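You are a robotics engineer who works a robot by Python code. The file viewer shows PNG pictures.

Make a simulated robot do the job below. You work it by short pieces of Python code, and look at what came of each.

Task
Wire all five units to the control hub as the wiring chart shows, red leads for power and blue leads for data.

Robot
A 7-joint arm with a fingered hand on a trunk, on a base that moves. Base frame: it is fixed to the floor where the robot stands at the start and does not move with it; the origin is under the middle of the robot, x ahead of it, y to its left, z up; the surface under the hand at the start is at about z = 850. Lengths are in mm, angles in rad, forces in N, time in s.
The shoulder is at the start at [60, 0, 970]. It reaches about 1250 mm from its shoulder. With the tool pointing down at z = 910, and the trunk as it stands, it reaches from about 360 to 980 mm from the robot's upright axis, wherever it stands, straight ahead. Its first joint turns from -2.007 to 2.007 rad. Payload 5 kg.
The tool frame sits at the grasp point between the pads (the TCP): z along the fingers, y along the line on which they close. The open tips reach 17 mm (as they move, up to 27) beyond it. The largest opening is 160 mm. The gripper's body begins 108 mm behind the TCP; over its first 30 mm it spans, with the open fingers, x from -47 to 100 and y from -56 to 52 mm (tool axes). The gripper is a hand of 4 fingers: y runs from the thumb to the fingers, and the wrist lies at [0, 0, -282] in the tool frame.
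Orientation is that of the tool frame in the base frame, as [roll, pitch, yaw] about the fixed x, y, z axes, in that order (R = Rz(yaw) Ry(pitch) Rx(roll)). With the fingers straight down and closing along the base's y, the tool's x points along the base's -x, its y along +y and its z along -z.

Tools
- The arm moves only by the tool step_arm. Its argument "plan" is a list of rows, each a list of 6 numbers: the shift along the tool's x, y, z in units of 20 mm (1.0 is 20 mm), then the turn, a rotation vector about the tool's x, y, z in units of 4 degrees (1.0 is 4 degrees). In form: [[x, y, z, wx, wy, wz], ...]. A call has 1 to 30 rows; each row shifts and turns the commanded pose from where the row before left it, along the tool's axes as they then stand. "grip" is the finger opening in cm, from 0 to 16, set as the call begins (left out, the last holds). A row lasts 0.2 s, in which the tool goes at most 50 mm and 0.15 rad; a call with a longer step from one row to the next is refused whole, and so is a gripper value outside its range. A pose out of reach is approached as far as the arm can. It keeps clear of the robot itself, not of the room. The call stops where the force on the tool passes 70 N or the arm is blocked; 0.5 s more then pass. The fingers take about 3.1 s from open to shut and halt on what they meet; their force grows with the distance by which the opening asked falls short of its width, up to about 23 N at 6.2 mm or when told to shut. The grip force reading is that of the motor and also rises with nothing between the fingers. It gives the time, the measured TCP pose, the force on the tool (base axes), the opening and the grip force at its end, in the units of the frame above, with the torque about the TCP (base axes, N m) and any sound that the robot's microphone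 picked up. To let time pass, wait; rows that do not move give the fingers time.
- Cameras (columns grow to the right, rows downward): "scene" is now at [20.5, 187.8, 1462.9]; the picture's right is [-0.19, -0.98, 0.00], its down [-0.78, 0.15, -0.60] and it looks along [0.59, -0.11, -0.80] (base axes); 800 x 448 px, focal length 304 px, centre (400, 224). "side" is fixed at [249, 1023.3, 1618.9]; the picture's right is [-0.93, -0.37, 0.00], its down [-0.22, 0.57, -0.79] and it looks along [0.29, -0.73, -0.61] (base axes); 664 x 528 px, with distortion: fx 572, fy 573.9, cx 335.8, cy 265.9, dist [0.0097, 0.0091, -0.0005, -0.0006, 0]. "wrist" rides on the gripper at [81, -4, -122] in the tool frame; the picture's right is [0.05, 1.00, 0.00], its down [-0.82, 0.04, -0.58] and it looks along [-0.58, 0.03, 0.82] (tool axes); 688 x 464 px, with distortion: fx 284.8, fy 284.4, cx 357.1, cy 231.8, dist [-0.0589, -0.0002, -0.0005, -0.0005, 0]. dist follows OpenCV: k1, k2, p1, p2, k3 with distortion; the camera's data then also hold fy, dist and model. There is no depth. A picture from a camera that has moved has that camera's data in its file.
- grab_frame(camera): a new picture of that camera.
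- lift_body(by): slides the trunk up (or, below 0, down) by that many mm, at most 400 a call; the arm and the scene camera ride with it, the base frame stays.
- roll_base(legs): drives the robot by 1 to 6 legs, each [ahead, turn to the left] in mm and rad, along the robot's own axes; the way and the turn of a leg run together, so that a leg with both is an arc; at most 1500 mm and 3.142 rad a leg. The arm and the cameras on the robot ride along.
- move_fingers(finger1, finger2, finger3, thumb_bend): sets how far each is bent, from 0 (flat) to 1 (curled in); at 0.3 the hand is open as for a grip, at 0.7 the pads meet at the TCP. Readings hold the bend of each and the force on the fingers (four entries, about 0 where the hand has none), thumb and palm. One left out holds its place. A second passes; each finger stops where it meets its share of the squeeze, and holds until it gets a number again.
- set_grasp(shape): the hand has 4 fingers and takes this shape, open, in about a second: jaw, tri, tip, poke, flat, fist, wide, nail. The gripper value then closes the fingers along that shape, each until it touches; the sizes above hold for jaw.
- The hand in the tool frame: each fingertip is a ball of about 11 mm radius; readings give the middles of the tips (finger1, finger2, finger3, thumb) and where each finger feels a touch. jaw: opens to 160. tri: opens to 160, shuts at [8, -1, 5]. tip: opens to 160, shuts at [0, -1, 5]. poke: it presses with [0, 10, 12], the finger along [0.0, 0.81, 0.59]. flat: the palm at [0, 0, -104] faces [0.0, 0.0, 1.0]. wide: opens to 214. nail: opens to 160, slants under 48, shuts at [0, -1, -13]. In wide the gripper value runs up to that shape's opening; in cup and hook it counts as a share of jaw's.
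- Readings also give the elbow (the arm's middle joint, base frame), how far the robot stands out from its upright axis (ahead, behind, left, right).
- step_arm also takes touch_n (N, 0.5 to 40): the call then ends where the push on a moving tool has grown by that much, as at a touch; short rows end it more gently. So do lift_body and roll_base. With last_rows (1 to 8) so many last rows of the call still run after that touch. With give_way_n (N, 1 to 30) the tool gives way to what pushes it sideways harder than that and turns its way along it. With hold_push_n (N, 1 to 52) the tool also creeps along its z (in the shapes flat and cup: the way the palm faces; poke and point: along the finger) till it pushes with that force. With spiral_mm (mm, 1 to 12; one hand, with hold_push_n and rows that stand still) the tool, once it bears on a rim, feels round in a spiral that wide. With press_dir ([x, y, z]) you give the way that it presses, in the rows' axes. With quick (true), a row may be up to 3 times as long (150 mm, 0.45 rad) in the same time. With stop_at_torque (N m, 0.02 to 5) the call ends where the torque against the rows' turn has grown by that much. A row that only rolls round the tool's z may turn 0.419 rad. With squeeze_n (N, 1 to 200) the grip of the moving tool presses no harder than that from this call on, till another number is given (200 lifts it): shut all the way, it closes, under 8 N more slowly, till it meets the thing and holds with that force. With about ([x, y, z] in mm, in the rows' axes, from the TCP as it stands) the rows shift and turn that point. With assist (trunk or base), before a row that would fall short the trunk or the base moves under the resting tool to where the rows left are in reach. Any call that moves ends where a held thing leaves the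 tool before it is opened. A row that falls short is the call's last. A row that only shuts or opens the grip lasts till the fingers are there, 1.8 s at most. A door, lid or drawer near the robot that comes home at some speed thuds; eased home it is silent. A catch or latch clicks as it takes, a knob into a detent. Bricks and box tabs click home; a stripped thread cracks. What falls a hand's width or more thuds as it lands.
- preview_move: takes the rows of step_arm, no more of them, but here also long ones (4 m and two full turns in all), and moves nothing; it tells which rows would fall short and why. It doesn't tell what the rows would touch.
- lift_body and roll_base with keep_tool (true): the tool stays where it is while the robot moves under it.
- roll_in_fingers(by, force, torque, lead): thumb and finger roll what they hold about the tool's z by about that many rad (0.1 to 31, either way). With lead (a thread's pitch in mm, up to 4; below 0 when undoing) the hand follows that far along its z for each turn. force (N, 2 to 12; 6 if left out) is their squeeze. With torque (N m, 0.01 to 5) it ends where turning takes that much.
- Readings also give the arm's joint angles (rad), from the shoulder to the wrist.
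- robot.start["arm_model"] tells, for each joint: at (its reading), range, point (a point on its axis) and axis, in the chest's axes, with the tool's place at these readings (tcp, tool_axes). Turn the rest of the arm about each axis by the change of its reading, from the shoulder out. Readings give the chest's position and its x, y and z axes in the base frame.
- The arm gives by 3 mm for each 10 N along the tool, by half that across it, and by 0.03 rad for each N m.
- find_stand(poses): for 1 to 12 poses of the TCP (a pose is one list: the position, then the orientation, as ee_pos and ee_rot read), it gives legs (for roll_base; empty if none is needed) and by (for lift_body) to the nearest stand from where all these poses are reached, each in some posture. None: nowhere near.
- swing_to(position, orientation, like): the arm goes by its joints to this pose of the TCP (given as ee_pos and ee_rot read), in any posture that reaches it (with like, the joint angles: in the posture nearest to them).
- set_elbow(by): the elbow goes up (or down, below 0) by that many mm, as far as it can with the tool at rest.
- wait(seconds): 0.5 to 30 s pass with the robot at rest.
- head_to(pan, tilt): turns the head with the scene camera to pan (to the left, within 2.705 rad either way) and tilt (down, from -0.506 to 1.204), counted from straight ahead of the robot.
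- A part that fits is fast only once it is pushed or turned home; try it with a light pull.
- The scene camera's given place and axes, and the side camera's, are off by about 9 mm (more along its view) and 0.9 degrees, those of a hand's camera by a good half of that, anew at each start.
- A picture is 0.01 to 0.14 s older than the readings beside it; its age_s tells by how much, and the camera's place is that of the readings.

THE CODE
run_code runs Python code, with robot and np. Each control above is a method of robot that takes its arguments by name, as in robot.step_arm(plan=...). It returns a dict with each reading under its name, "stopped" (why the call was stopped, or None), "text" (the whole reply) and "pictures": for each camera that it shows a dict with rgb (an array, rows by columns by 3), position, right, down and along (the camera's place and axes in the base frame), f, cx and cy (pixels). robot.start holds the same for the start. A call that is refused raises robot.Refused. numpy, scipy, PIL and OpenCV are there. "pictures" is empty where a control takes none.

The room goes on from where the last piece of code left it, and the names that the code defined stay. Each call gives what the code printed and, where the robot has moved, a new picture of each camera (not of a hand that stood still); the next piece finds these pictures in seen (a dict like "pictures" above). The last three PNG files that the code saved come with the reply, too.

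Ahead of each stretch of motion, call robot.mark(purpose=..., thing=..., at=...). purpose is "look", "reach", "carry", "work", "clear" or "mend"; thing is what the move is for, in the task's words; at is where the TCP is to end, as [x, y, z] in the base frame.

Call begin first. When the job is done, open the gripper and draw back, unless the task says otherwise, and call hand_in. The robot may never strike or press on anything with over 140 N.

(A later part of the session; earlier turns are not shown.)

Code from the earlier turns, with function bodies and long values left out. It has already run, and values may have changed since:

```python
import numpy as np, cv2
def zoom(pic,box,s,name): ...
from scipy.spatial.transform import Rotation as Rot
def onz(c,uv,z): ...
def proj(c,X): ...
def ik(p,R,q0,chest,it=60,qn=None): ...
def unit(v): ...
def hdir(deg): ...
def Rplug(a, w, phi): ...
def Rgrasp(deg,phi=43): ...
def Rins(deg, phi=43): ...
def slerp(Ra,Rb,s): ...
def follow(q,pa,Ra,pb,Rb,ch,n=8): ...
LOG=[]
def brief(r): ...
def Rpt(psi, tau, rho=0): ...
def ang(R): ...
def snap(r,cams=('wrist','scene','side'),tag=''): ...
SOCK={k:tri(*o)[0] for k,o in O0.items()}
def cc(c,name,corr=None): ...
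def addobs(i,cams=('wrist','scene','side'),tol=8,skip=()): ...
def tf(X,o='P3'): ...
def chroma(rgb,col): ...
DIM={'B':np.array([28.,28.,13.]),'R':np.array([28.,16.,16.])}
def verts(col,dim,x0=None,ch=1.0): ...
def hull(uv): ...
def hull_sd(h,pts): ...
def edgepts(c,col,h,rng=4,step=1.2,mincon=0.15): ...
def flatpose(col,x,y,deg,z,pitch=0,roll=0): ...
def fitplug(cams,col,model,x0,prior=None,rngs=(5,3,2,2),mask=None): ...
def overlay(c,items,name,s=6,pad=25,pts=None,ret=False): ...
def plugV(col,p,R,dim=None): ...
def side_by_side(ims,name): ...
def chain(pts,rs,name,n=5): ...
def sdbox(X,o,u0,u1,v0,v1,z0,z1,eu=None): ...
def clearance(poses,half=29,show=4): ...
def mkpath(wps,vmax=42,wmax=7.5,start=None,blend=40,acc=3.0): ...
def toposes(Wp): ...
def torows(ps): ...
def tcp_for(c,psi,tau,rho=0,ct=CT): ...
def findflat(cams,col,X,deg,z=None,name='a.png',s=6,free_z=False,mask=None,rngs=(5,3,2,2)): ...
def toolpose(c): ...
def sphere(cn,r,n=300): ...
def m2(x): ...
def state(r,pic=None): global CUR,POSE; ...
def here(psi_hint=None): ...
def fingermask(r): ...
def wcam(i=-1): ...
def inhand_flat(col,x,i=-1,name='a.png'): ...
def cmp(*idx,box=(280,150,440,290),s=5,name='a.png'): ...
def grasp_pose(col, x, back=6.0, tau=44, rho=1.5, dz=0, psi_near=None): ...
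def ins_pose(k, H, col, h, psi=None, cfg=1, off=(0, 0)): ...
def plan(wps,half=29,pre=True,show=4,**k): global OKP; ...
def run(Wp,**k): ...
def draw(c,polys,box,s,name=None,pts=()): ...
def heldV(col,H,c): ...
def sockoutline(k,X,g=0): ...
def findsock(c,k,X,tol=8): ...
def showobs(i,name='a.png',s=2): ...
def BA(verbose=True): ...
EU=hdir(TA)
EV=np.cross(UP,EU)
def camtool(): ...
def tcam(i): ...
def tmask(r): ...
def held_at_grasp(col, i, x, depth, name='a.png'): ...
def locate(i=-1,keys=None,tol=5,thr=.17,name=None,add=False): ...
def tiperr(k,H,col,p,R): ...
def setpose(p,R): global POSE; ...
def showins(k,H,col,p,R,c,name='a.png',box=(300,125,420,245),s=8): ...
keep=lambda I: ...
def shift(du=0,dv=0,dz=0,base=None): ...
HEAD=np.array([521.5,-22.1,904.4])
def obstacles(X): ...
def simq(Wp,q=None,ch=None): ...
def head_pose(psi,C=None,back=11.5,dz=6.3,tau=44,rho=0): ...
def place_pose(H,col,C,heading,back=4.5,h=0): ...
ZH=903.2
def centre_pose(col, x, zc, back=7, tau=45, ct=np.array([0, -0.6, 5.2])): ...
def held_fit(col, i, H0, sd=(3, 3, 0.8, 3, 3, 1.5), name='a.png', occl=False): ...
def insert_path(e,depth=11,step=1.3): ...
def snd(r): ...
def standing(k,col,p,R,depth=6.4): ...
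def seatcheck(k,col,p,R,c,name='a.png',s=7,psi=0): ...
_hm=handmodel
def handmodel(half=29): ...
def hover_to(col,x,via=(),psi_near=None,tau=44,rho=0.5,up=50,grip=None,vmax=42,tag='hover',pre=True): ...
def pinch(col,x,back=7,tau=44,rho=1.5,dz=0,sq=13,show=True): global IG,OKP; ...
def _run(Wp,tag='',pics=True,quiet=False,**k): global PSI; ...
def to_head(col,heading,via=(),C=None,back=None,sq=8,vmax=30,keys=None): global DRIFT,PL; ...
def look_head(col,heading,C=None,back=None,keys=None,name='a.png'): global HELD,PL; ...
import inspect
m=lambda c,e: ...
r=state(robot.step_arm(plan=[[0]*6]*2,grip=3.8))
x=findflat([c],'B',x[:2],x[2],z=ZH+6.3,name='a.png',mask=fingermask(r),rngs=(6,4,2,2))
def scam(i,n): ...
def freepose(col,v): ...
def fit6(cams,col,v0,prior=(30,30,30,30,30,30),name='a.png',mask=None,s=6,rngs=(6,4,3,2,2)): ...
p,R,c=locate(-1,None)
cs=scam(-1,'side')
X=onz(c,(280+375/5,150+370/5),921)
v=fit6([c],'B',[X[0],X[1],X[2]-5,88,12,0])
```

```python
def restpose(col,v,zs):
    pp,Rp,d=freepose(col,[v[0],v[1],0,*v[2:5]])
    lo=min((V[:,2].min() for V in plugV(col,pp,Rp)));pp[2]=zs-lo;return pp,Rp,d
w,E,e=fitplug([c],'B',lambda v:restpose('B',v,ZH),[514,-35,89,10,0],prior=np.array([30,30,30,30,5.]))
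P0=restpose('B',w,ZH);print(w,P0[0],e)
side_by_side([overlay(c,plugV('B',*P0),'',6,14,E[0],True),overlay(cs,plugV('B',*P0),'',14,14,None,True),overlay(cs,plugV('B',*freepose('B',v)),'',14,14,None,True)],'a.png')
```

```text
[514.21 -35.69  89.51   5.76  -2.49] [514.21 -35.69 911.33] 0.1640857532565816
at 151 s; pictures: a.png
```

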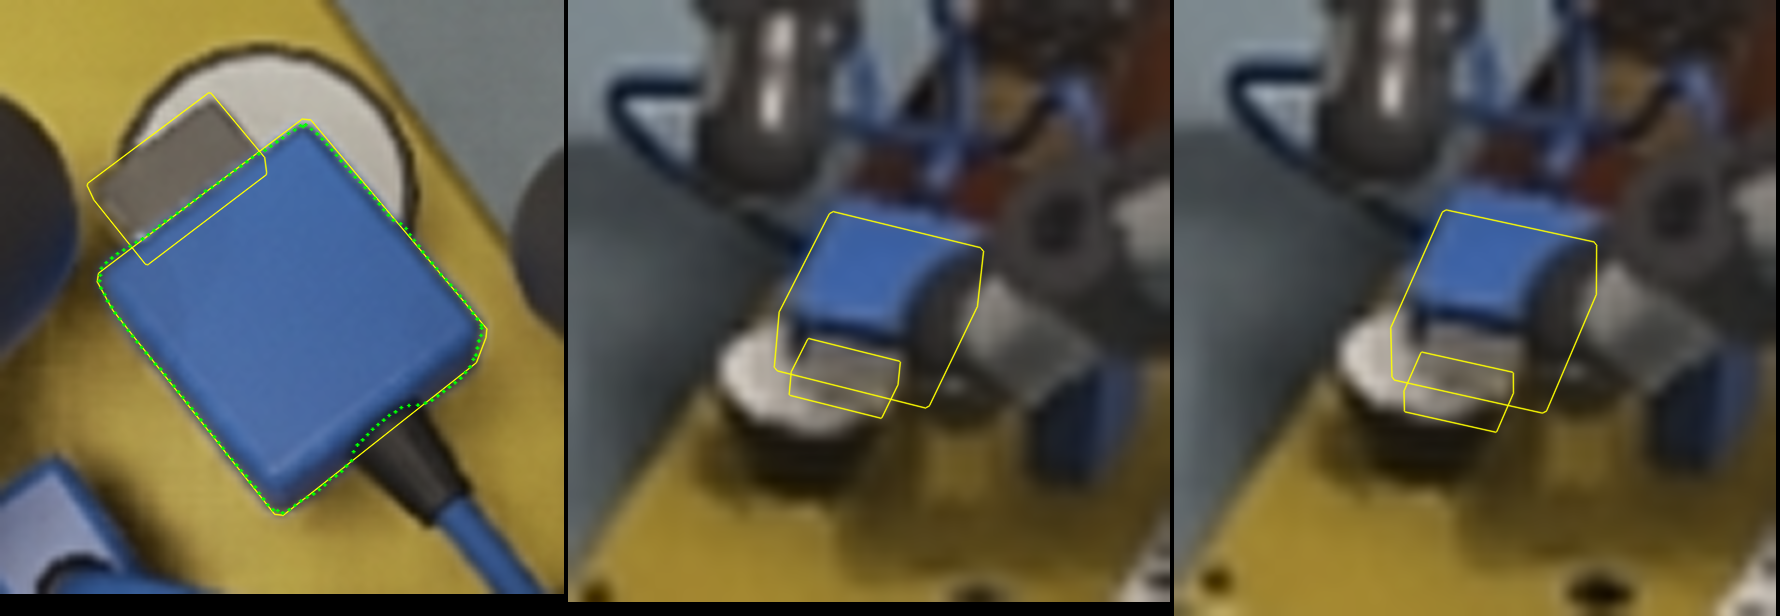

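```python
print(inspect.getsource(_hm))
for i,l in enumerate(LOG):
    r=l['r']
    if 'bend' in r: print(i,l['tag'],r['time_s'],r['bend'],r['opening'],r['finger forces'],np.round(r['fingertips'],0).tolist())
```

```text
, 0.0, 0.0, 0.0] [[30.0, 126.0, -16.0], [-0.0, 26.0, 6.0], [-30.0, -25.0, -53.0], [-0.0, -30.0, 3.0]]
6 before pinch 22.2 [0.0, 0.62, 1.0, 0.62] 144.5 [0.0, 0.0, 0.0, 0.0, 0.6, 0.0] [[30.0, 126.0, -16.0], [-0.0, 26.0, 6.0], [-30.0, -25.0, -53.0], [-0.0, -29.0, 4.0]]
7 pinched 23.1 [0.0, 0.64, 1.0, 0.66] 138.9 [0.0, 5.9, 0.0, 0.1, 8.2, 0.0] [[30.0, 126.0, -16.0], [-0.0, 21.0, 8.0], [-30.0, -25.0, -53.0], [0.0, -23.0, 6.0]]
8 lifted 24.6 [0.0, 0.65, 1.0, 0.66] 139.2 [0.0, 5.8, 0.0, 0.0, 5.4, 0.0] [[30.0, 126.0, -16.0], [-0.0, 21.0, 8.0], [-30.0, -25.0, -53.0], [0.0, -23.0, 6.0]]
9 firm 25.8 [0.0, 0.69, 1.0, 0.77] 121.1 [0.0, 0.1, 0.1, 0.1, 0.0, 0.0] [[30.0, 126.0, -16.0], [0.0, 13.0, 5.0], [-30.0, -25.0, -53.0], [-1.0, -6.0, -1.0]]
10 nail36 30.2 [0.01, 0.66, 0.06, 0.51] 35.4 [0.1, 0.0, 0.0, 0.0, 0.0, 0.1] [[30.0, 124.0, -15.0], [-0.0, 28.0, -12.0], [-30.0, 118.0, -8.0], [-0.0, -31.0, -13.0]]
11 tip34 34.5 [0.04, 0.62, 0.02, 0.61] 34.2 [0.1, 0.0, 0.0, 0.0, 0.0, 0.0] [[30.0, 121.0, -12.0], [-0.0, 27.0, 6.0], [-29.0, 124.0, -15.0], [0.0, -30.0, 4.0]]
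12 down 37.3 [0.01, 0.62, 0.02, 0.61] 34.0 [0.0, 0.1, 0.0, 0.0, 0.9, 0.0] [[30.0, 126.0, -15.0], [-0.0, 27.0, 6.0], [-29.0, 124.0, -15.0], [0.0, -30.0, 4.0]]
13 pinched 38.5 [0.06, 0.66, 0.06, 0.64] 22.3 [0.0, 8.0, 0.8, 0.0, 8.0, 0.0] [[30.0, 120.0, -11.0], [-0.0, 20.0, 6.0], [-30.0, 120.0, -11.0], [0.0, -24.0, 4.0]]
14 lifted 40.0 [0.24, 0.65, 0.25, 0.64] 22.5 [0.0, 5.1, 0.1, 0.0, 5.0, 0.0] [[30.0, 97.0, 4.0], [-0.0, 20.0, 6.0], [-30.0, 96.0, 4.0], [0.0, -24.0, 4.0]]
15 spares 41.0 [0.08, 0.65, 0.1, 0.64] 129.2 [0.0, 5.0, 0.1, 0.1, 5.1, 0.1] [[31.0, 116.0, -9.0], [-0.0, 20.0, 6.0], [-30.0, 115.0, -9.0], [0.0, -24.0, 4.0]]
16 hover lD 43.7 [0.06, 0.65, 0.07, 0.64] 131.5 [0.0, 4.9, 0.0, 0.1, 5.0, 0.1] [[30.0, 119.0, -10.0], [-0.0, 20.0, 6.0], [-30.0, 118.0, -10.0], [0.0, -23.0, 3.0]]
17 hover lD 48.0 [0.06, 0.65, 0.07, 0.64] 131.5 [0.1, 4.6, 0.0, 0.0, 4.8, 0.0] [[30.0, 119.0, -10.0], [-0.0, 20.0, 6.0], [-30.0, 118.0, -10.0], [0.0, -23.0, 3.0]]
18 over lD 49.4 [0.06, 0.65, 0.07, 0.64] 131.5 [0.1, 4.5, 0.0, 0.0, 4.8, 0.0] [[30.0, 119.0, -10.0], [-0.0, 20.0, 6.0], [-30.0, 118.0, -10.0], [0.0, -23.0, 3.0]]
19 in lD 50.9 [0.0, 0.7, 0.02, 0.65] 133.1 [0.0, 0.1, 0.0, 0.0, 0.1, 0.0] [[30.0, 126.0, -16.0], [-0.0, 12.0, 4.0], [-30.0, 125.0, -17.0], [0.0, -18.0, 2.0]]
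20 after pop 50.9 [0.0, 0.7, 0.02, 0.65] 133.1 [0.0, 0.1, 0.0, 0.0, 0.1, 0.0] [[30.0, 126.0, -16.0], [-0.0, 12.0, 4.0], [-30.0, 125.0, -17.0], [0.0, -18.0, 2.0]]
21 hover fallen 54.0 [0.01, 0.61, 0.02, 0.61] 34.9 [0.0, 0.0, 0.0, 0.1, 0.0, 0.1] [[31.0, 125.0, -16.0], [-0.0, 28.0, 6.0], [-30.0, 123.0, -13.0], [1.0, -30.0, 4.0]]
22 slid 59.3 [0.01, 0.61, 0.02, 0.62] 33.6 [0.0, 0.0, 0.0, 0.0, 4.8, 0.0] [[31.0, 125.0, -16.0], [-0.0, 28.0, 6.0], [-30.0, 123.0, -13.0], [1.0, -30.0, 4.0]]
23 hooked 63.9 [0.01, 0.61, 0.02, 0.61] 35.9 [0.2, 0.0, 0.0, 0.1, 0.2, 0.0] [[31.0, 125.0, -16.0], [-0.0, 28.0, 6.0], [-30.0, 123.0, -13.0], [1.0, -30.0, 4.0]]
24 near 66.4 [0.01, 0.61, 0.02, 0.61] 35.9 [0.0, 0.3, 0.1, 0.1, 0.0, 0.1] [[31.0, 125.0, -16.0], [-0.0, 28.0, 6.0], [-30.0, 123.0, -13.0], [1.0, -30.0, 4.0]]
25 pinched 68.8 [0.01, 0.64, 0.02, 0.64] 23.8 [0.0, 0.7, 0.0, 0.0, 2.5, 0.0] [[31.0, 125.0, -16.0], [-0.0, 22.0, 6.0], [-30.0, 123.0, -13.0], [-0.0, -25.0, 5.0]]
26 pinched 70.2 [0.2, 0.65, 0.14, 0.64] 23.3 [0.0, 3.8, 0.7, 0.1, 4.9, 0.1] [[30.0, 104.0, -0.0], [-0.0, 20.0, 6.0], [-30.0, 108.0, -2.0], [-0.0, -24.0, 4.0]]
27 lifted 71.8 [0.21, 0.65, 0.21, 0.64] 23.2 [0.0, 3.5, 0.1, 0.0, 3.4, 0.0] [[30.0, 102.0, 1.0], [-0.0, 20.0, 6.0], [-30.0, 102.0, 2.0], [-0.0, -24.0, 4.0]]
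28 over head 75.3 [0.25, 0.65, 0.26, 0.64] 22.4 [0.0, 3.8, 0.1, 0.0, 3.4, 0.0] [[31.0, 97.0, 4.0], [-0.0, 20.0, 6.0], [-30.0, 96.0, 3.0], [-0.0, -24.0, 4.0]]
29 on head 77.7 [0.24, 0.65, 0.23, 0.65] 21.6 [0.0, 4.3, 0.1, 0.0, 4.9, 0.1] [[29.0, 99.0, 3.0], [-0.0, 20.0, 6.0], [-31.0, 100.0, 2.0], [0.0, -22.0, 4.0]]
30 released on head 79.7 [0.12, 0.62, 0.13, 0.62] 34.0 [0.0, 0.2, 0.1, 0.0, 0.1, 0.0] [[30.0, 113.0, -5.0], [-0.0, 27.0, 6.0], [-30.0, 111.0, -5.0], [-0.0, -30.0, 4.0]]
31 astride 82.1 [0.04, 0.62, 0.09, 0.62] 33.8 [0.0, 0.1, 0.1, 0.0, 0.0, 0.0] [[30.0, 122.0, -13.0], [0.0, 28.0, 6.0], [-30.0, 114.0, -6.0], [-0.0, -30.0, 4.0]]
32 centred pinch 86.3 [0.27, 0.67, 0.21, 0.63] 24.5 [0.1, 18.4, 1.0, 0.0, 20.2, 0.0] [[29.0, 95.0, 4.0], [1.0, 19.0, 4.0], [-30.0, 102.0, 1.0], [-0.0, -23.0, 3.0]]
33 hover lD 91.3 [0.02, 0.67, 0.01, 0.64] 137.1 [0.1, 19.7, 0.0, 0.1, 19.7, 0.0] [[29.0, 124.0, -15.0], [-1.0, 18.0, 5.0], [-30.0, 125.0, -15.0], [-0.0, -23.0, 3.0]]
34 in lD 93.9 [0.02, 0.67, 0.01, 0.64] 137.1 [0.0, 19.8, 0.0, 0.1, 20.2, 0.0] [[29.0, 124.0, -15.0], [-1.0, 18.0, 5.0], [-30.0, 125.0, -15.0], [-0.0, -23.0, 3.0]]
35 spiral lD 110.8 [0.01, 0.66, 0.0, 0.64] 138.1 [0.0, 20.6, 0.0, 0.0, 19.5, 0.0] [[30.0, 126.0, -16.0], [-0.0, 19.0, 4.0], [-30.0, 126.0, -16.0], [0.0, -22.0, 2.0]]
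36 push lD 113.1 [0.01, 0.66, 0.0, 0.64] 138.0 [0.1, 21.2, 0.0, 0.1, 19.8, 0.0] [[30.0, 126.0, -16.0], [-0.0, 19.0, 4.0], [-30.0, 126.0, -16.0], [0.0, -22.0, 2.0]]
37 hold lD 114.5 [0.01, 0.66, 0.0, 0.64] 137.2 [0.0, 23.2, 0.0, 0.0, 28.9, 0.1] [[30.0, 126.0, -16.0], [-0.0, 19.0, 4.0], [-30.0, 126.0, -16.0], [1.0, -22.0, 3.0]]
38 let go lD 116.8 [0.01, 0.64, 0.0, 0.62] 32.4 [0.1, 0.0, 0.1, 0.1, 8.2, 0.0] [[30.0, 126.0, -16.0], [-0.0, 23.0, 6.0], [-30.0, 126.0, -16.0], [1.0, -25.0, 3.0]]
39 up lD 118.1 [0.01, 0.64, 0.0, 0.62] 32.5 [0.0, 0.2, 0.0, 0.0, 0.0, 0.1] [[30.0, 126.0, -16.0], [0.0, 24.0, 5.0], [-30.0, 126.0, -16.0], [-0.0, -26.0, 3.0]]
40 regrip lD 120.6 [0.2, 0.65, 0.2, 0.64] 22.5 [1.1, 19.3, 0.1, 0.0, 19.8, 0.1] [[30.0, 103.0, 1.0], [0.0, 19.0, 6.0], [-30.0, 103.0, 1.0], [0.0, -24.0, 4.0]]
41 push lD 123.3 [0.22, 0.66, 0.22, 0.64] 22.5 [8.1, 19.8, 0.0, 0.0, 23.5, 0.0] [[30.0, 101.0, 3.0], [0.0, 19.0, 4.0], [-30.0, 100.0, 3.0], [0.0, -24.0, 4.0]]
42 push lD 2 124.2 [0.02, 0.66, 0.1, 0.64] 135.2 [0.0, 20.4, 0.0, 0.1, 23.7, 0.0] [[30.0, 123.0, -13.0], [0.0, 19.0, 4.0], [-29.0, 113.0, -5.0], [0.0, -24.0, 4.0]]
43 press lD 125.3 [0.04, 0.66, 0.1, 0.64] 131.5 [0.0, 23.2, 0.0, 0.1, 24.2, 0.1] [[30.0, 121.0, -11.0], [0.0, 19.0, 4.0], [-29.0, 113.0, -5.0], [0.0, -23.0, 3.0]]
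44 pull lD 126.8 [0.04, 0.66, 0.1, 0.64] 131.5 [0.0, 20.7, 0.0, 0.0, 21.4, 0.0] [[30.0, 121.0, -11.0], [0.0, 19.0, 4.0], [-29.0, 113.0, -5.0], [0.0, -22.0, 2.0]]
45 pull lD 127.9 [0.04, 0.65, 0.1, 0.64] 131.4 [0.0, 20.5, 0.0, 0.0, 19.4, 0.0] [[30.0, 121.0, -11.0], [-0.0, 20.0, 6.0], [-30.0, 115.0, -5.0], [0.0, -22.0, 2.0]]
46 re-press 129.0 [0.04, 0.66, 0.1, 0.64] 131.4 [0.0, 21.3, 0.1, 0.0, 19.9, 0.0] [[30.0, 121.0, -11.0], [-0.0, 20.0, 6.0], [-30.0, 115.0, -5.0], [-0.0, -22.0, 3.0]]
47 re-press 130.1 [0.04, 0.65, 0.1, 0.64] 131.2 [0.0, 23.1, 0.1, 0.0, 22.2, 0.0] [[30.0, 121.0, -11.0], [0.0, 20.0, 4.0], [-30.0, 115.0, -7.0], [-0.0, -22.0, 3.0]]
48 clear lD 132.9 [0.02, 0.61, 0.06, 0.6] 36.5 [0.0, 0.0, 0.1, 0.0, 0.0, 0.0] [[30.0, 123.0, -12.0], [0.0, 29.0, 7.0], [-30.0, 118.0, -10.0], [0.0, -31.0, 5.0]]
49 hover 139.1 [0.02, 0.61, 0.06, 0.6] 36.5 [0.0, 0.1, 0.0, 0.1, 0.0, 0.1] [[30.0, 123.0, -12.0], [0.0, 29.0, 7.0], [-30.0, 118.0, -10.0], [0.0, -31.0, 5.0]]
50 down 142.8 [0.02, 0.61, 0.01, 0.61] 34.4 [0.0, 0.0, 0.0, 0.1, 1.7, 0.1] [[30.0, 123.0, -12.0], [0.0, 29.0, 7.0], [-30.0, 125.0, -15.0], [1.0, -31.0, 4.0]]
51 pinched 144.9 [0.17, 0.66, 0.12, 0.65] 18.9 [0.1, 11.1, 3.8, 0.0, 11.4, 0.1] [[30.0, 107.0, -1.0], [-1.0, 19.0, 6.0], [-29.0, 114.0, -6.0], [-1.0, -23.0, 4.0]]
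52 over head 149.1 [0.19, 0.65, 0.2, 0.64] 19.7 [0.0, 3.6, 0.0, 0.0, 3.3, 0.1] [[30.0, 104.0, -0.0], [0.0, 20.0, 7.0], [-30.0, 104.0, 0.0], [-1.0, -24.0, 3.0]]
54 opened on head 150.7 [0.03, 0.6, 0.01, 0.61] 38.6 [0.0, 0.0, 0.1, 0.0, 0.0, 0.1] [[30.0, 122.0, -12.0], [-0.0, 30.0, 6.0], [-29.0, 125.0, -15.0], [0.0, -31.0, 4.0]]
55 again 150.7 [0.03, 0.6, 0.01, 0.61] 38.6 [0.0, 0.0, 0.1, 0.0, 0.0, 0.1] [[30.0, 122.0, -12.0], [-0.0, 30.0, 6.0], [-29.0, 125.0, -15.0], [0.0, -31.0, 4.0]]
at 151 s; pictures: none, as the robot has not moved
```

```python
for i in list(range(4,9))+[12,13,14,16,18,26,27,28,29,50,51,52]:
    l=LOG[i];r=l['r'];pp,RR=toolpose(l['wrist'])
    print(i,l['tag'],r['time_s'],np.round(pp,1),np.round(ang(RR),1),r['force'],r.get('touch'))
cmp(7,8,13,14,box=(300,150,420,260),s=4,name='a.png')
cmp(15,16,17,18,box=(300,150,420,260),s=4,name='b.png')
cmp(26,27,28,29,box=(300,150,420,260),s=4,name='c.png')
```

```text
4 hover B3b 19.0 [ 242.  -255.7  928.6] [-3.2 47.2 -0.2] [0.1, -0.8, 0.6] None
5 near B3b 20.5 [ 244.3 -256.5  872.5] [-12.4  46.    0. ] [-0.2, 0.2, 0.4] None
6 before pinch 22.2 [ 246.6 -255.5  868.7] [-12.4  45.9  -0. ] [0.1, 0.5, 0.3] [None, None, None, [-8.6, -32.4, 18.6]]
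7 pinched 23.1 [ 246.1 -255.6  869.6] [-12.4  46.    0. ] [0.4, -0.1, 4.2] [None, [-0.8, 12.1, 8.1], None, [-3.9, -17.4, 11.3]]
8 lifted 24.6 [ 246.8 -254.8  904.2] [-12.3  45.9   0.1] [-0.4, -0.4, -0.4] [None, [-0.8, 13.0, 8.4], None, [-2.6, -13.2, 7.6]]
12 down 37.3 [ 247.1 -248.6  869.2] [-15.5  43.7   1.4] [0.4, 0.2, 1.1] [None, None, None, [-7.2, -32.7, 19.0]]
13 pinched 38.5 [ 247.  -248.4  869.1] [-15.5  43.7   1.5] [0.6, 0.0, 0.5] [None, [-2.4, 12.0, 7.0], [-37.2, 119.8, -4.3], [-1.5, -14.4, 5.5]]
14 lifted 40.0 [ 245.8 -246.4  895.8] [-15.4  43.6   1.6] [0.5, 0.1, -0.1] [None, [-2.0, 12.6, 7.3], None, [-2.3, -13.7, 6.5]]
16 hover lD 43.7 [ 381.1 -122.8  980.4] [ -6.7 -13.    0.3] [-0.4, -0.3, 0.6] [None, [-2.3, 11.3, 7.6], None, [-2.2, -14.4, 6.5]]
18 over lD 49.4 [469.4 -42.9 921.3] [ -1.6 -46.2   2. ] [-0.7, 0.1, 0.0] [None, [-2.4, 11.9, 7.8], None, [-1.1, -13.5, 6.8]]
26 pinched 70.2 [486.5 -40.  907. ] [-18.   22.   -0.5] [-0.2, 0.9, 1.9] [None, [-0.3, 13.1, 6.1], [-33.3, 110.2, 6.6], [-1.9, -16.3, 9.0]]
27 lifted 71.8 [484.6 -39.9 934.8] [-18.   22.   -0.4] [0.3, 0.1, -0.6] [None, [-0.2, 13.4, 6.0], None, [-0.9, -13.1, 7.6]]
28 over head 75.3 [524.5 -15.9 934.5] [57.9 22.3 -0.5] [-0.7, -0.8, 0.3] [None, [-0.4, 12.7, 5.5], None, [-1.7, -13.4, 7.0]]
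29 on head 77.7 [525.4 -17.1 923.8] [58.3 21.8 -0.4] [-0.1, 0.2, 0.5] [None, [-0.2, 13.3, 6.0], None, [-1.0, -12.8, 7.1]]
50 down 142.8 [ 700.6 -345.   869.7] [152.4  44.4   1.6] [-0.4, 0.0, 0.4] [None, None, None, [-8.1, -33.9, 19.1]]
51 pinched 144.9 [ 699.9 -346.7  871.3] [152.4  44.2   2.4] [-2.0, -1.3, 2.7] [None, [-1.6, 12.3, 9.1], [-36.3, 111.9, 0.9], [-2.3, -14.2, 7.0]]
52 over head 149.1 [513.2 -32.2 930. ] [-131.    44.9    2.2] [-0.5, -0.2, 0.3] [None, [-3.3, 11.9, 9.7], None, [-2.8, -14.4, 6.3]]
at 151 s; pictures: a.png, b.png, c.png
```

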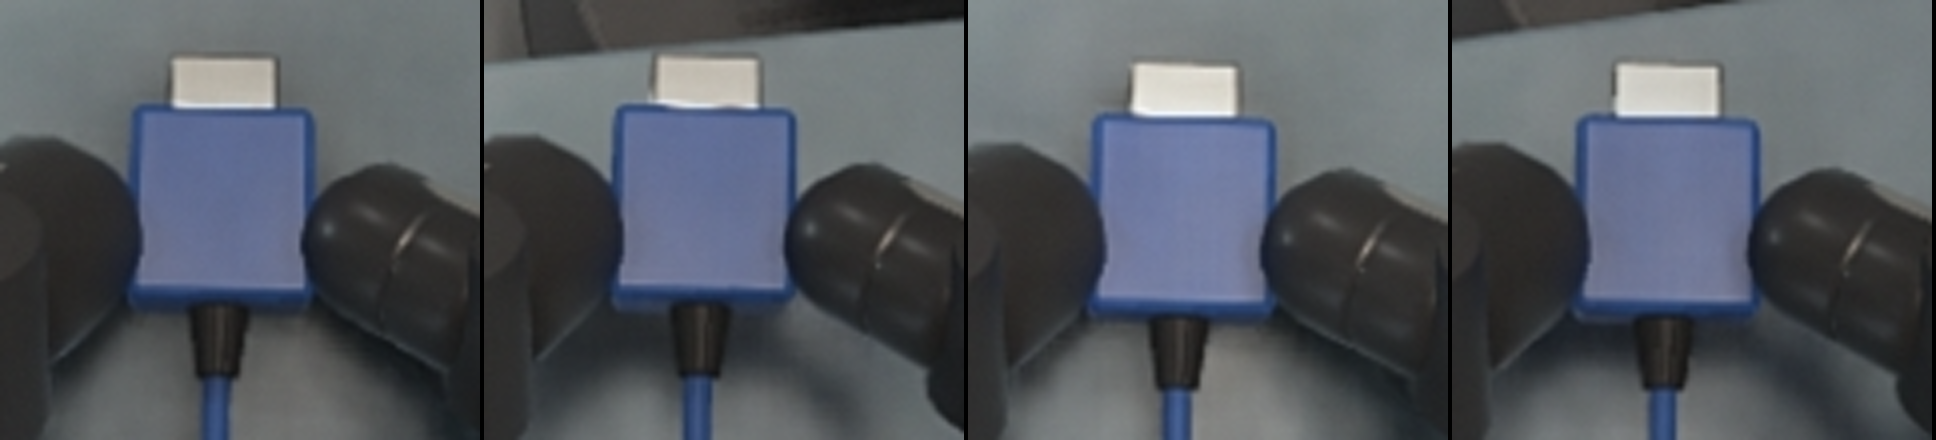

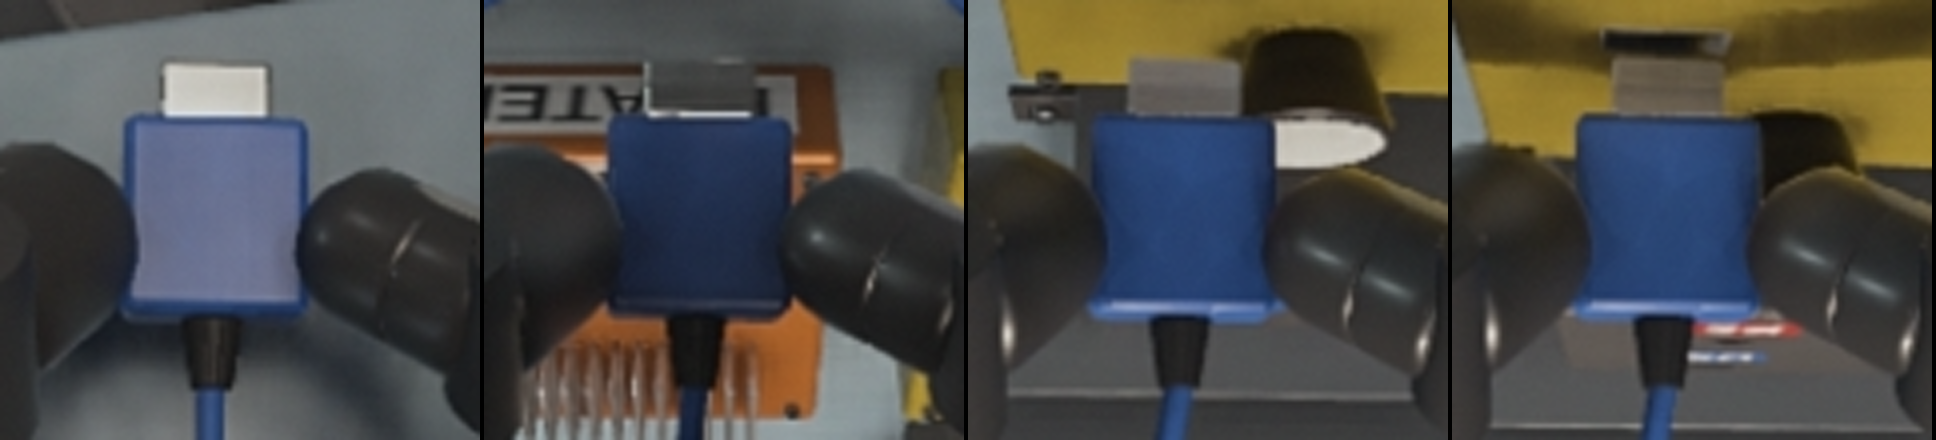

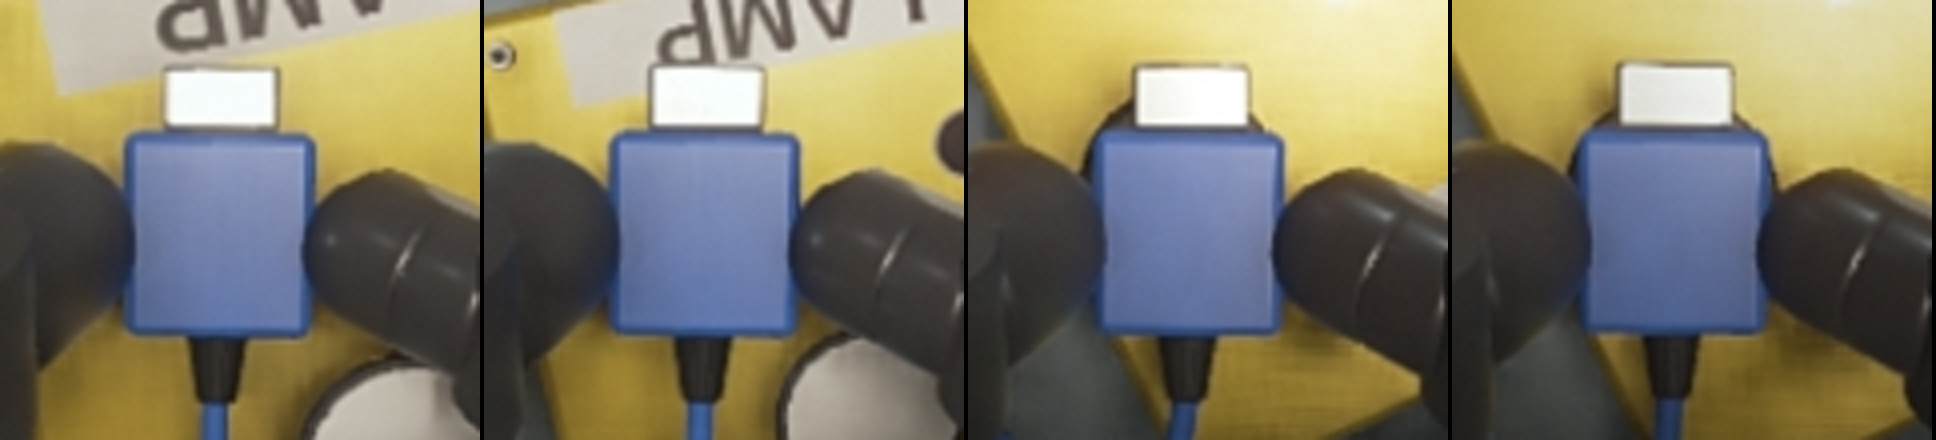

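```python
PC=P0[0].copy();PH=w[2]
def cl_list(poses,half):
    N,Pn,Rs=handmodel(half);best={}
    for i,(p,R) in enumerate(poses):
        for k,d in obstacles(p+Pn@R.T).items():
            d=d-Rs;j=d.argmin()
            if k not in best or d[j]<best[k][0]: best[k]=(round(d[j],1),N[j])
    return sorted([(v[0],k,v[1]) for k,v in best.items()])
for psi in(-131,-125,-120,-115,-110):
  for tau in(45,35,25):
    for dz in (4,):
        G=tcp_for(PC+[0,0,dz],psi,tau,2,np.array([0,-.6,5.2]))
        th=PH-(psi+182);half=25/np.cos(np.radians(th)) if th<29 else 30.5
        print(psi,tau,'theta %.0f half %.1f'%(th,half),cl_list(toposes([G]),half+3.5)[:3])
```

```text
-131 45 theta 39 half 30.5 [(np.float64(5.3), 'plug lD', 'thumb'), (np.float64(10.1), 'head', 'thumb'), (np.float64(12.2), 'unit l', 'nail')]
-131 35 theta 39 half 30.5 [(np.float64(5.4), 'plug lD', 'thumb'), (np.float64(10.1), 'head', 'thumb'), (np.float64(11.9), 'unit l', 'nail')]
-131 25 theta 39 half 30.5 [(np.float64(5.6), 'plug lD', 'thumb'), (np.float64(10.1), 'head', 'thumb'), (np.float64(11.9), 'unit l', 'nail')]
-125 45 theta 33 half 30.5 [(np.float64(1.7), 'plug lD', 'thumb'), (np.float64(11.4), 'head', 'thumb'), (np.float64(12.2), 'unit l', 'nail')]
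-125 35 theta 33 half 30.5 [(np.float64(2.4), 'plug lD', 'thumb'), (np.float64(11.4), 'head', 'thumb'), (np.float64(11.9), 'unit l', 'nail')]
-125 25 theta 33 half 30.5 [(np.float64(2.6), 'plug lD', 'thumb'), (np.float64(11.4), 'head', 'thumb'), (np.float64(11.9), 'unit l', 'nail')]
-120 45 theta 28 half 28.2 [(np.float64(-2.3), 'plug lD', 'thumb'), (np.float64(10.7), 'head', 'thumb'), (np.float64(12.3), 'unit l', 'nail')]
-120 35 theta 28 half 28.2 [(np.float64(-1.4), 'plug lD', 'thumb'), (np.float64(10.7), 'head', 'thumb'), (np.float64(11.9), 'unit l', 'nail')]
-120 25 theta 28 half 28.2 [(np.float64(-1.1), 'plug lD', 'thumb'), (np.float64(10.7), 'head', 'thumb'), (np.float64(12.0), 'unit l', 'nail')]
-115 45 theta 23 half 27.1 [(np.float64(-5.6), 'plug lD', 'thumb'), (np.float64(10.9), 'head', 'f2'), (np.float64(12.4), 'unit l', 'nail')]
-115 35 theta 23 half 27.1 [(np.float64(-4.6), 'plug lD', 'thumb'), (np.float64(10.8), 'head', 'f2'), (np.float64(12.0), 'unit l', 'nail')]
-115 25 theta 23 half 27.1 [(np.float64(-4.1), 'plug lD', 'thumb'), (np.float64(10.9), 'head', 'f2'), (np.float64(12.1), 'unit l', 'nail')]
-110 45 theta 18 half 26.2 [(np.float64(-8.4), 'plug lD', 'thumb'), (np.float64(9.2), 'head', 'f2'), (np.float64(12.4), 'unit l', 'nail')]
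-110 35 theta 18 half 26.2 [(np.float64(-7.4), 'plug lD', 'thumb'), (np.float64(9.2), 'head', 'f2'), (np.float64(12.0), 'unit l', 'nail')]
-110 25 theta 18 half 26.2 [(np.float64(-6.9), 'plug lD', 'thumb'), (np.float64(9.2), 'head', 'f2'), (np.float64(12.1), 'unit l', 'nail')]
at 151 s; pictures: none, as the robot has not moved
```

```python
for i,l in enumerate(LOG):
    if 'wrist' in l:
        cw=wcam(i);uv=proj(cw,np.array([530,95,913.]));d=np.array([530,95,913.])-cw['position']
        uh=proj(cw,np.array([515,-160,907.]));dh=np.array([515,-160,907.])-cw['position']
        f=lambda uv,d:(np.round(uv),round(np.linalg.norm(d))) if (d@cw['along']>0 and 20<uv[0]<668 and 20<uv[1]<440) else None
        if f(uv,d) or f(uh,dh): print(i,l['tag'],np.round(cw['position']),'pump',f(uv,d),'heater',f(uh,dh))
zoom(LOG[-1]['wrist'],(170,0,320,140),6,'a.png')
```

```text
2 rolled [ 426.  -16. 1249.] pump (array([446., 144.]), 369) heater (array([231., 118.]), 381)
4 hover B3b [ 280. -261. 1071.] pump (array([464., 314.]), 463) heater None
5 near B3b [ 277. -268. 1016.] pump None heater (array([447., 378.]), 283)
6 before pinch [ 280. -267. 1012.] pump None heater (array([414., 325.]), 279)
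7 pinched [ 279. -267. 1013.] pump None heater (array([419., 334.]), 280)
8 lifted [ 280. -266. 1048.] pump (array([440., 275.]), 460) heater None
9 firm [ 280. -266. 1047.] pump (array([436., 272.]), 459) heater None
10 nail36 [ 280. -266. 1047.] pump (array([436., 272.]), 459) heater None
11 tip34 [ 280. -266. 1047.] pump (array([436., 273.]), 459) heater None
12 down [ 273. -264. 1014.] pump (array([155., 137.]), 453) heater None
13 pinched [ 273. -264. 1014.] pump (array([168., 143.]), 453) heater None
14 lifted [ 271. -262. 1040.] pump (array([607., 351.]), 459) heater None
15 spares [ 272. -262. 1040.] pump (array([602., 349.]), 459) heater None
16 hover lD [ 276. -115. 1084.] pump (array([570., 262.]), 371) heater (array([330., 257.]), 300)
17 hover lD [322. -44. 968.] pump (array([535., 201.]), 256) heater (array([192., 183.]), 233)
18 over lD [325. -44. 950.] pump (array([538., 223.]), 251) heater (array([187., 207.]), 227)
19 in lD [324. -45. 947.] pump (array([539., 227.]), 251) heater (array([188., 212.]), 226)
20 after pop [324. -45. 947.] pump (array([539., 227.]), 251) heater (array([188., 212.]), 226)
21 hover fallen [ 458.  -42. 1083.] pump (array([576., 226.]), 230) heater (array([193., 259.]), 220)
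22 slid [ 439.  -10. 1057.] pump (array([554., 247.]), 200) heater (array([141., 278.]), 225)
23 hooked [ 414.   -4. 1027.] pump (array([568., 221.]), 190) heater (array([136., 243.]), 221)
24 near [ 463.  -34. 1053.] pump (array([619., 218.]), 202) heater (array([172., 315.]), 200)
25 pinched [ 461.  -34. 1052.] pump (array([620., 232.]), 202) heater (array([169., 316.]), 199)
26 pinched [ 461.  -34. 1052.] pump (array([619., 231.]), 202) heater (array([169., 316.]), 199)
27 lifted [ 458.  -34. 1080.] pump (array([581., 224.]), 223) heater (array([195., 297.]), 221)
28 over head [ 513.  -39. 1080.] pump (array([428., 354.]), 215) heater None
29 on head [ 514.  -42. 1069.] pump (array([432., 364.]), 208) heater None
30 released on head [ 514.  -42. 1068.] pump (array([432., 365.]), 208) heater None
31 astride [ 552.   12. 1057.] pump (array([460., 402.]), 167) heater None
32 centred pinch [ 550.    0. 1059.] pump (array([479., 385.]), 175) heater None
33 hover lD [332. -47. 950.] pump (array([542., 193.]), 247) heater (array([180., 216.]), 220)
34 in lD [335. -45. 936.] pump (array([547., 210.]), 241) heater (array([175., 236.]), 215)
35 spiral lD [334. -45. 932.] pump (array([547., 216.]), 242) heater (array([177., 240.]), 216)
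36 push lD [334. -48. 930.] pump (array([550., 218.]), 243) heater (array([179., 241.]), 214)
37 hold lD [334. -47. 929.] pump (array([550., 219.]), 243) heater (array([179., 240.]), 214)
38 let go lD [335. -47. 931.] pump (array([549., 218.]), 242) heater (array([177., 240.]), 214)
39 up lD [337. -47. 947.] pump (array([551., 235.]), 242) heater (array([179., 222.]), 215)
40 regrip lD [338. -47. 948.] pump (array([552., 233.]), 242) heater (array([179., 220.]), 214)
41 push lD [335. -45. 945.] pump (array([547., 232.]), 242) heater (array([177., 226.]), 217)
42 push lD 2 [335. -44. 942.] pump (array([546., 240.]), 242) heater (array([176., 227.]), 217)
43 press lD [336. -46. 942.] pump (array([550., 239.]), 242) heater (array([178., 226.]), 215)
44 pull lD [337. -45. 945.] pump (array([548., 238.]), 240) heater (array([175., 226.]), 215)
45 pull lD [339. -46. 947.] pump (array([552., 236.]), 240) heater (array([176., 223.]), 213)
46 re-press [338. -46. 946.] pump (array([551., 236.]), 240) heater (array([176., 223.]), 214)
47 re-press [338. -46. 944.] pump (array([551., 238.]), 240) heater (array([176., 225.]), 214)
48 clear lD [316. -44. 971.] pump (array([526., 210.]), 262) heater (array([196., 197.]), 239)
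50 down [ 677. -324. 1014.] pump None heater (array([288., 409.]), 254)
51 pinched [ 678. -324. 1015.] pump None heater (array([281., 425.]), 255)
52 over head [ 485.  -50. 1074.] pump (array([251.,  53.]), 221) heater (array([492., 392.]), 202)
53 check [ 485.  -50. 1074.] pump (array([251.,  53.]), 221) heater (array([492., 392.]), 202)
54 opened on head [ 485.  -50. 1074.] pump (array([251.,  53.]), 221) heater (array([492., 392.]), 202)
55 again [ 485.  -50. 1074.] pump (array([251.,  53.]), 221) heater (array([492., 392.]), 202)
at 151 s; pictures: a.png
```

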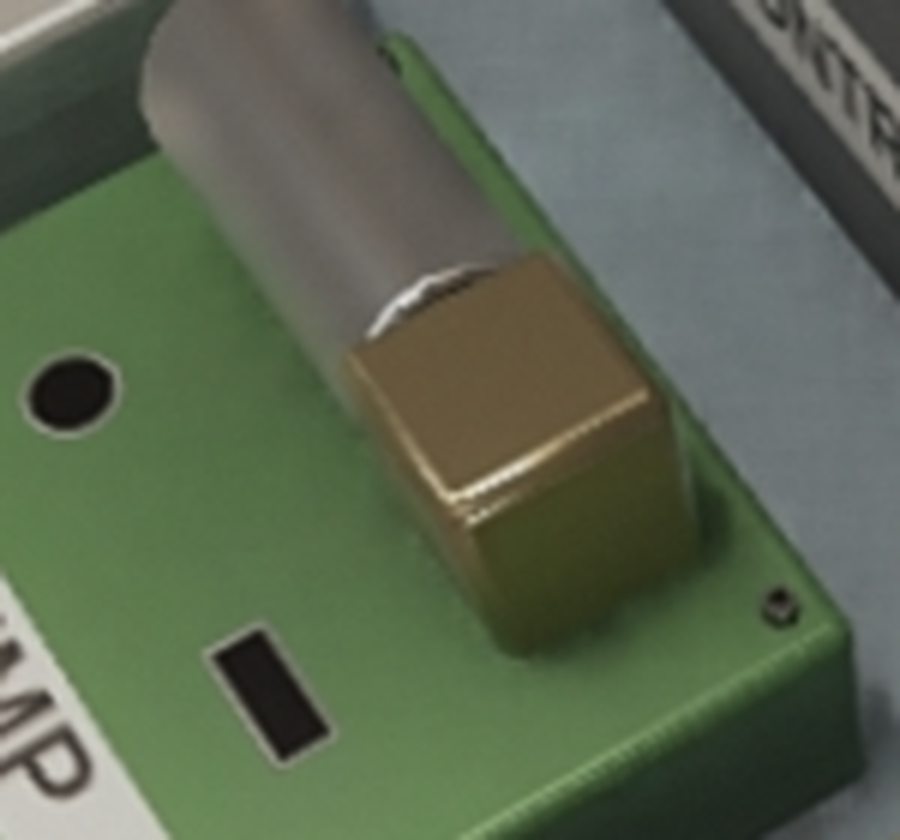

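```python
p,R,c=locate(-1,None)
for z in(909,911,913,915):
    Q=[onz(c,(170+u/6-.5,vv/6-.5),z) for u,vv in((350,352),(545,250),(655,390),(455,505))]
    print(z,np.round([tf(q,'pP') for q in Q],1).tolist())
print('base corners',[np.round(tf(onz(c,(170+u/6-.5,vv/6-.5),886.9),'pP'),1) for u,vv in((512,657),(700,550))])
ims=[]
for i,box in((21,(520,160,660,290)),(21,(100,190,290,320)),(17,(110,130,290,260))):
    ims.append(cv2.resize(LOG[i]['wrist']['rgb'][box[1]:box[3],box[0]:box[2]],None,fx=4,fy=4,interpolation=cv2.INTER_CUBIC))
side_by_side(ims,'a.png')
```

```text
locate [ 2.49  0.24 -1.41 -0.32 -2.5  -0.43] {'D5': (np.float64(0.09), [0.1, 0.1]), 'P4': (np.float64(0.07), [-0.0, 0.1]), 'P5': (np.float64(0.07), [-0.0, 0.1]), 'pP': (np.float64(0.04), [0.0, 0.0]), 'pD': (np.float64(0.07), [-0.2, -0.2]), 'hP': (np.float64(0.02), [0.1, -0.0])}
909 [[28.3, -34.6, 909.0], [52.9, -34.7, 909.0], [53.4, -57.1, 909.0], [28.0, -57.6, 909.0]]
911 [[28.0, -36.5, 911.0], [52.3, -36.6, 911.0], [52.8, -58.7, 911.0], [27.7, -59.2, 911.0]]
913 [[27.7, -38.4, 913.0], [51.7, -38.5, 913.0], [52.3, -60.3, 913.0], [27.5, -60.9, 913.0]]
915 [[27.5, -40.3, 915.0], [51.2, -40.4, 915.0], [51.7, -61.9, 915.0], [27.2, -62.5, 915.0]]
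base corners [array([ 26.1, -61.3, 886.9]), array([ 52.3, -61.3, 886.9])]
at 151 s; pictures: none, as the robot has not moved
```

```python
BLOCK=SOCK['pP']+39.3*EU-49.5*EV;BLOCK[2]=913.0;print(BLOCK)
CT2=np.array([0,-.6,6.0])
G=tcp_for(PC+[0,0,1.5],-125.5,30,3,CT2);print(G,here())
Wp=plan([G+[0,0,7,0,2,0],G],34.5,vmax=7,wmax=5,blend=6,acc=2)
robot.mark(purpose='mend',thing='blue lead',at=G[:3].round().tolist())
r=run(Wp,tag='astride rough',grip=4.6,touch_n=3);print(r.get('touch'))
cmp(-2,-1,box=(280,150,440,290),s=5)
```

```text
[528.44  88.21 913.  ]
[ 512.73  -38.33  918.05 -125.5    30.      3.  ] [ 514.45  -33.89  931.44 -131.03   44.89    2.05]
clear: plug lD/thumb 2.7@6, unit l/nail 9.4@6, head/thumb 10.8@6, unit l/thumb 12.8@6
6 rows; every row is in reach
t 152.5 stop None pos [509.3 -36.5 918.2] psi/tau/roll [-125.7   30.     3.3] F [ 0.5  0.  -0.4] open 45.6 gf 0.1
  bend [0.03, 0.59, 0.01, 0.59] ff [0.0, 0.1, 0.0, 0.0, 0.0, 0.0] tips [0.1, 33.1, 6.2] [0.6, -36.2, 4.2] q [0.31 0.16 0.07 1.75 0.53 1.04 0.13]
  miss [-3.43  1.75  0.64 -0.13 -0.08  0.26] []
None
at 152 s; pictures: scene, wrist, side, a.png
```

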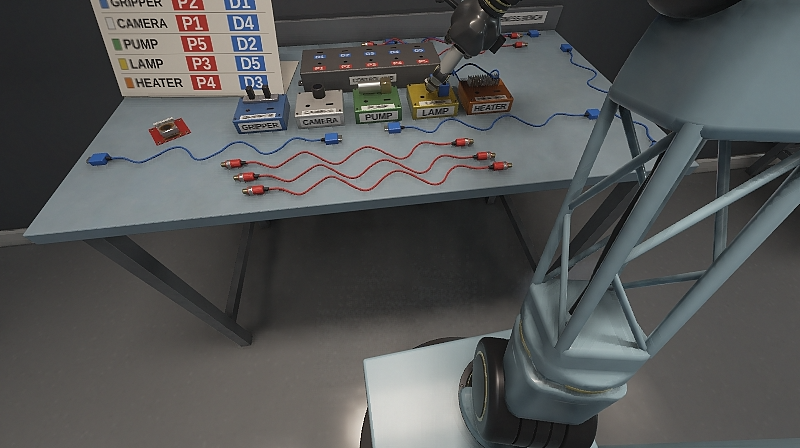

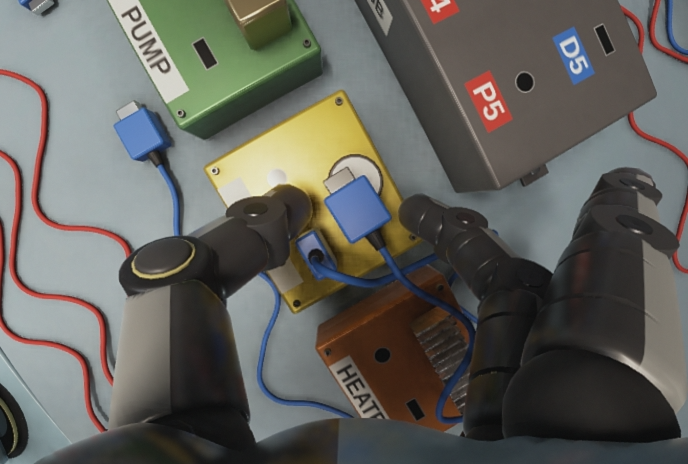

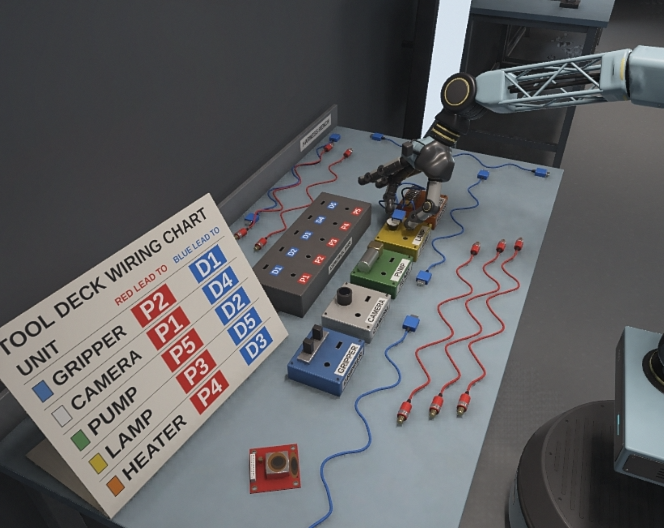

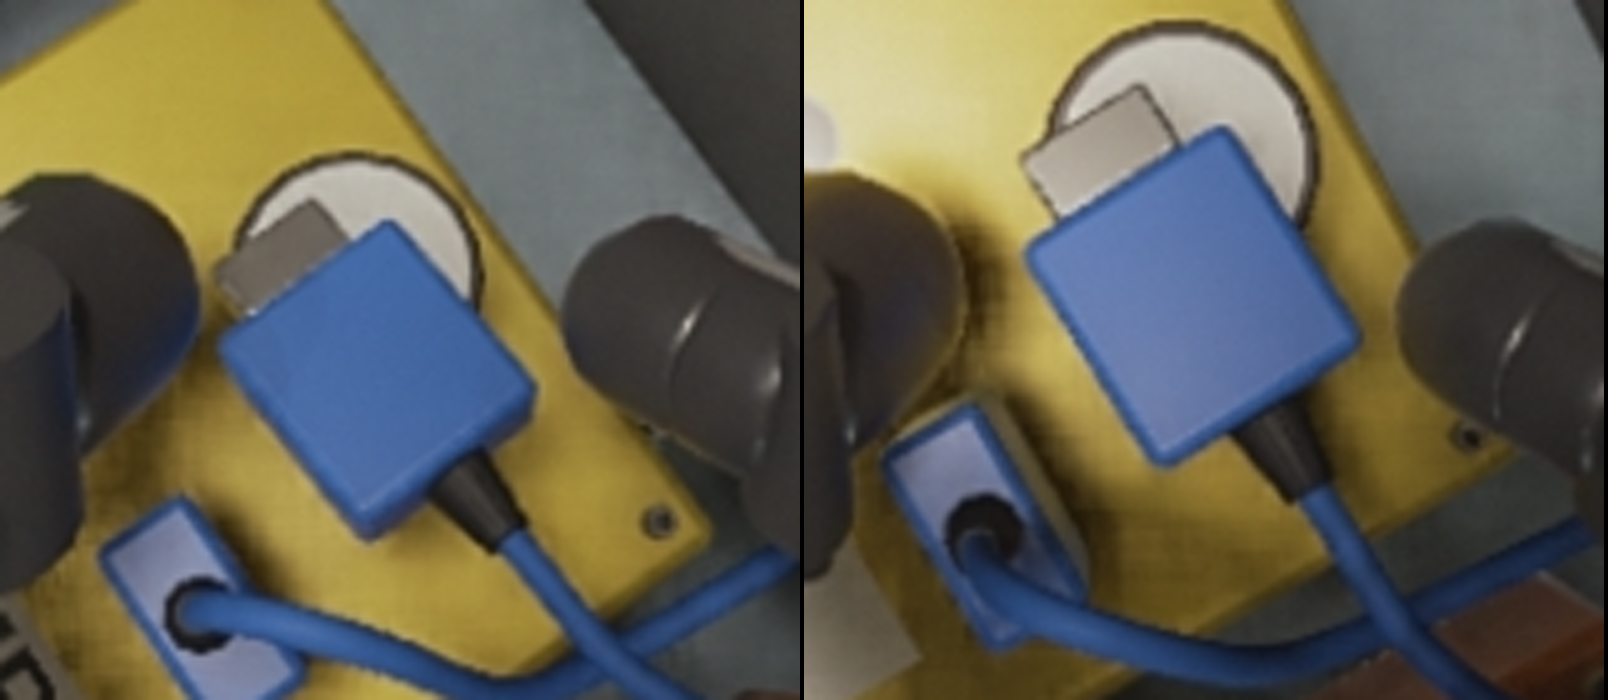

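```python
c1=c
p,R,c=locate(-1,None);setpose(p,R);print(here())
v=fit6([c,c1],'B',[514.2,-35.7,911.3,89,6,-2],name='a.png')
Pp,Rp,_=freepose('B',v)
for k in(1,3): print(k,Rp.T@(p+R@np.array(CUR['fingertips'][k])-Pp))
```

```text
locate [ 2.92  0.01 -0.4  -0.53 -2.96 -1.08] {'D5': (np.float64(0.08), [0.1, 0.1]), 'P5': (np.float64(0.08), [-0.2, 0.1]), 'pD': (np.float64(0.07), [-0.1, -0.1]), 'hP': (np.float64(0.02), [0.2, -0.1]), 'hD': (np.float64(0.05), [0.0, 0.1])}
[ 511.32  -37.95  919.29 -125.59   29.87    3.09]
plug6 [514.05 -35.89 912.3   89.37   4.49  -3.65] err 0.19 [170, 158]
1 [-18.81 -26.51   0.31]
3 [20.46 30.42  5.27]
at 152 s; pictures: a.png
```

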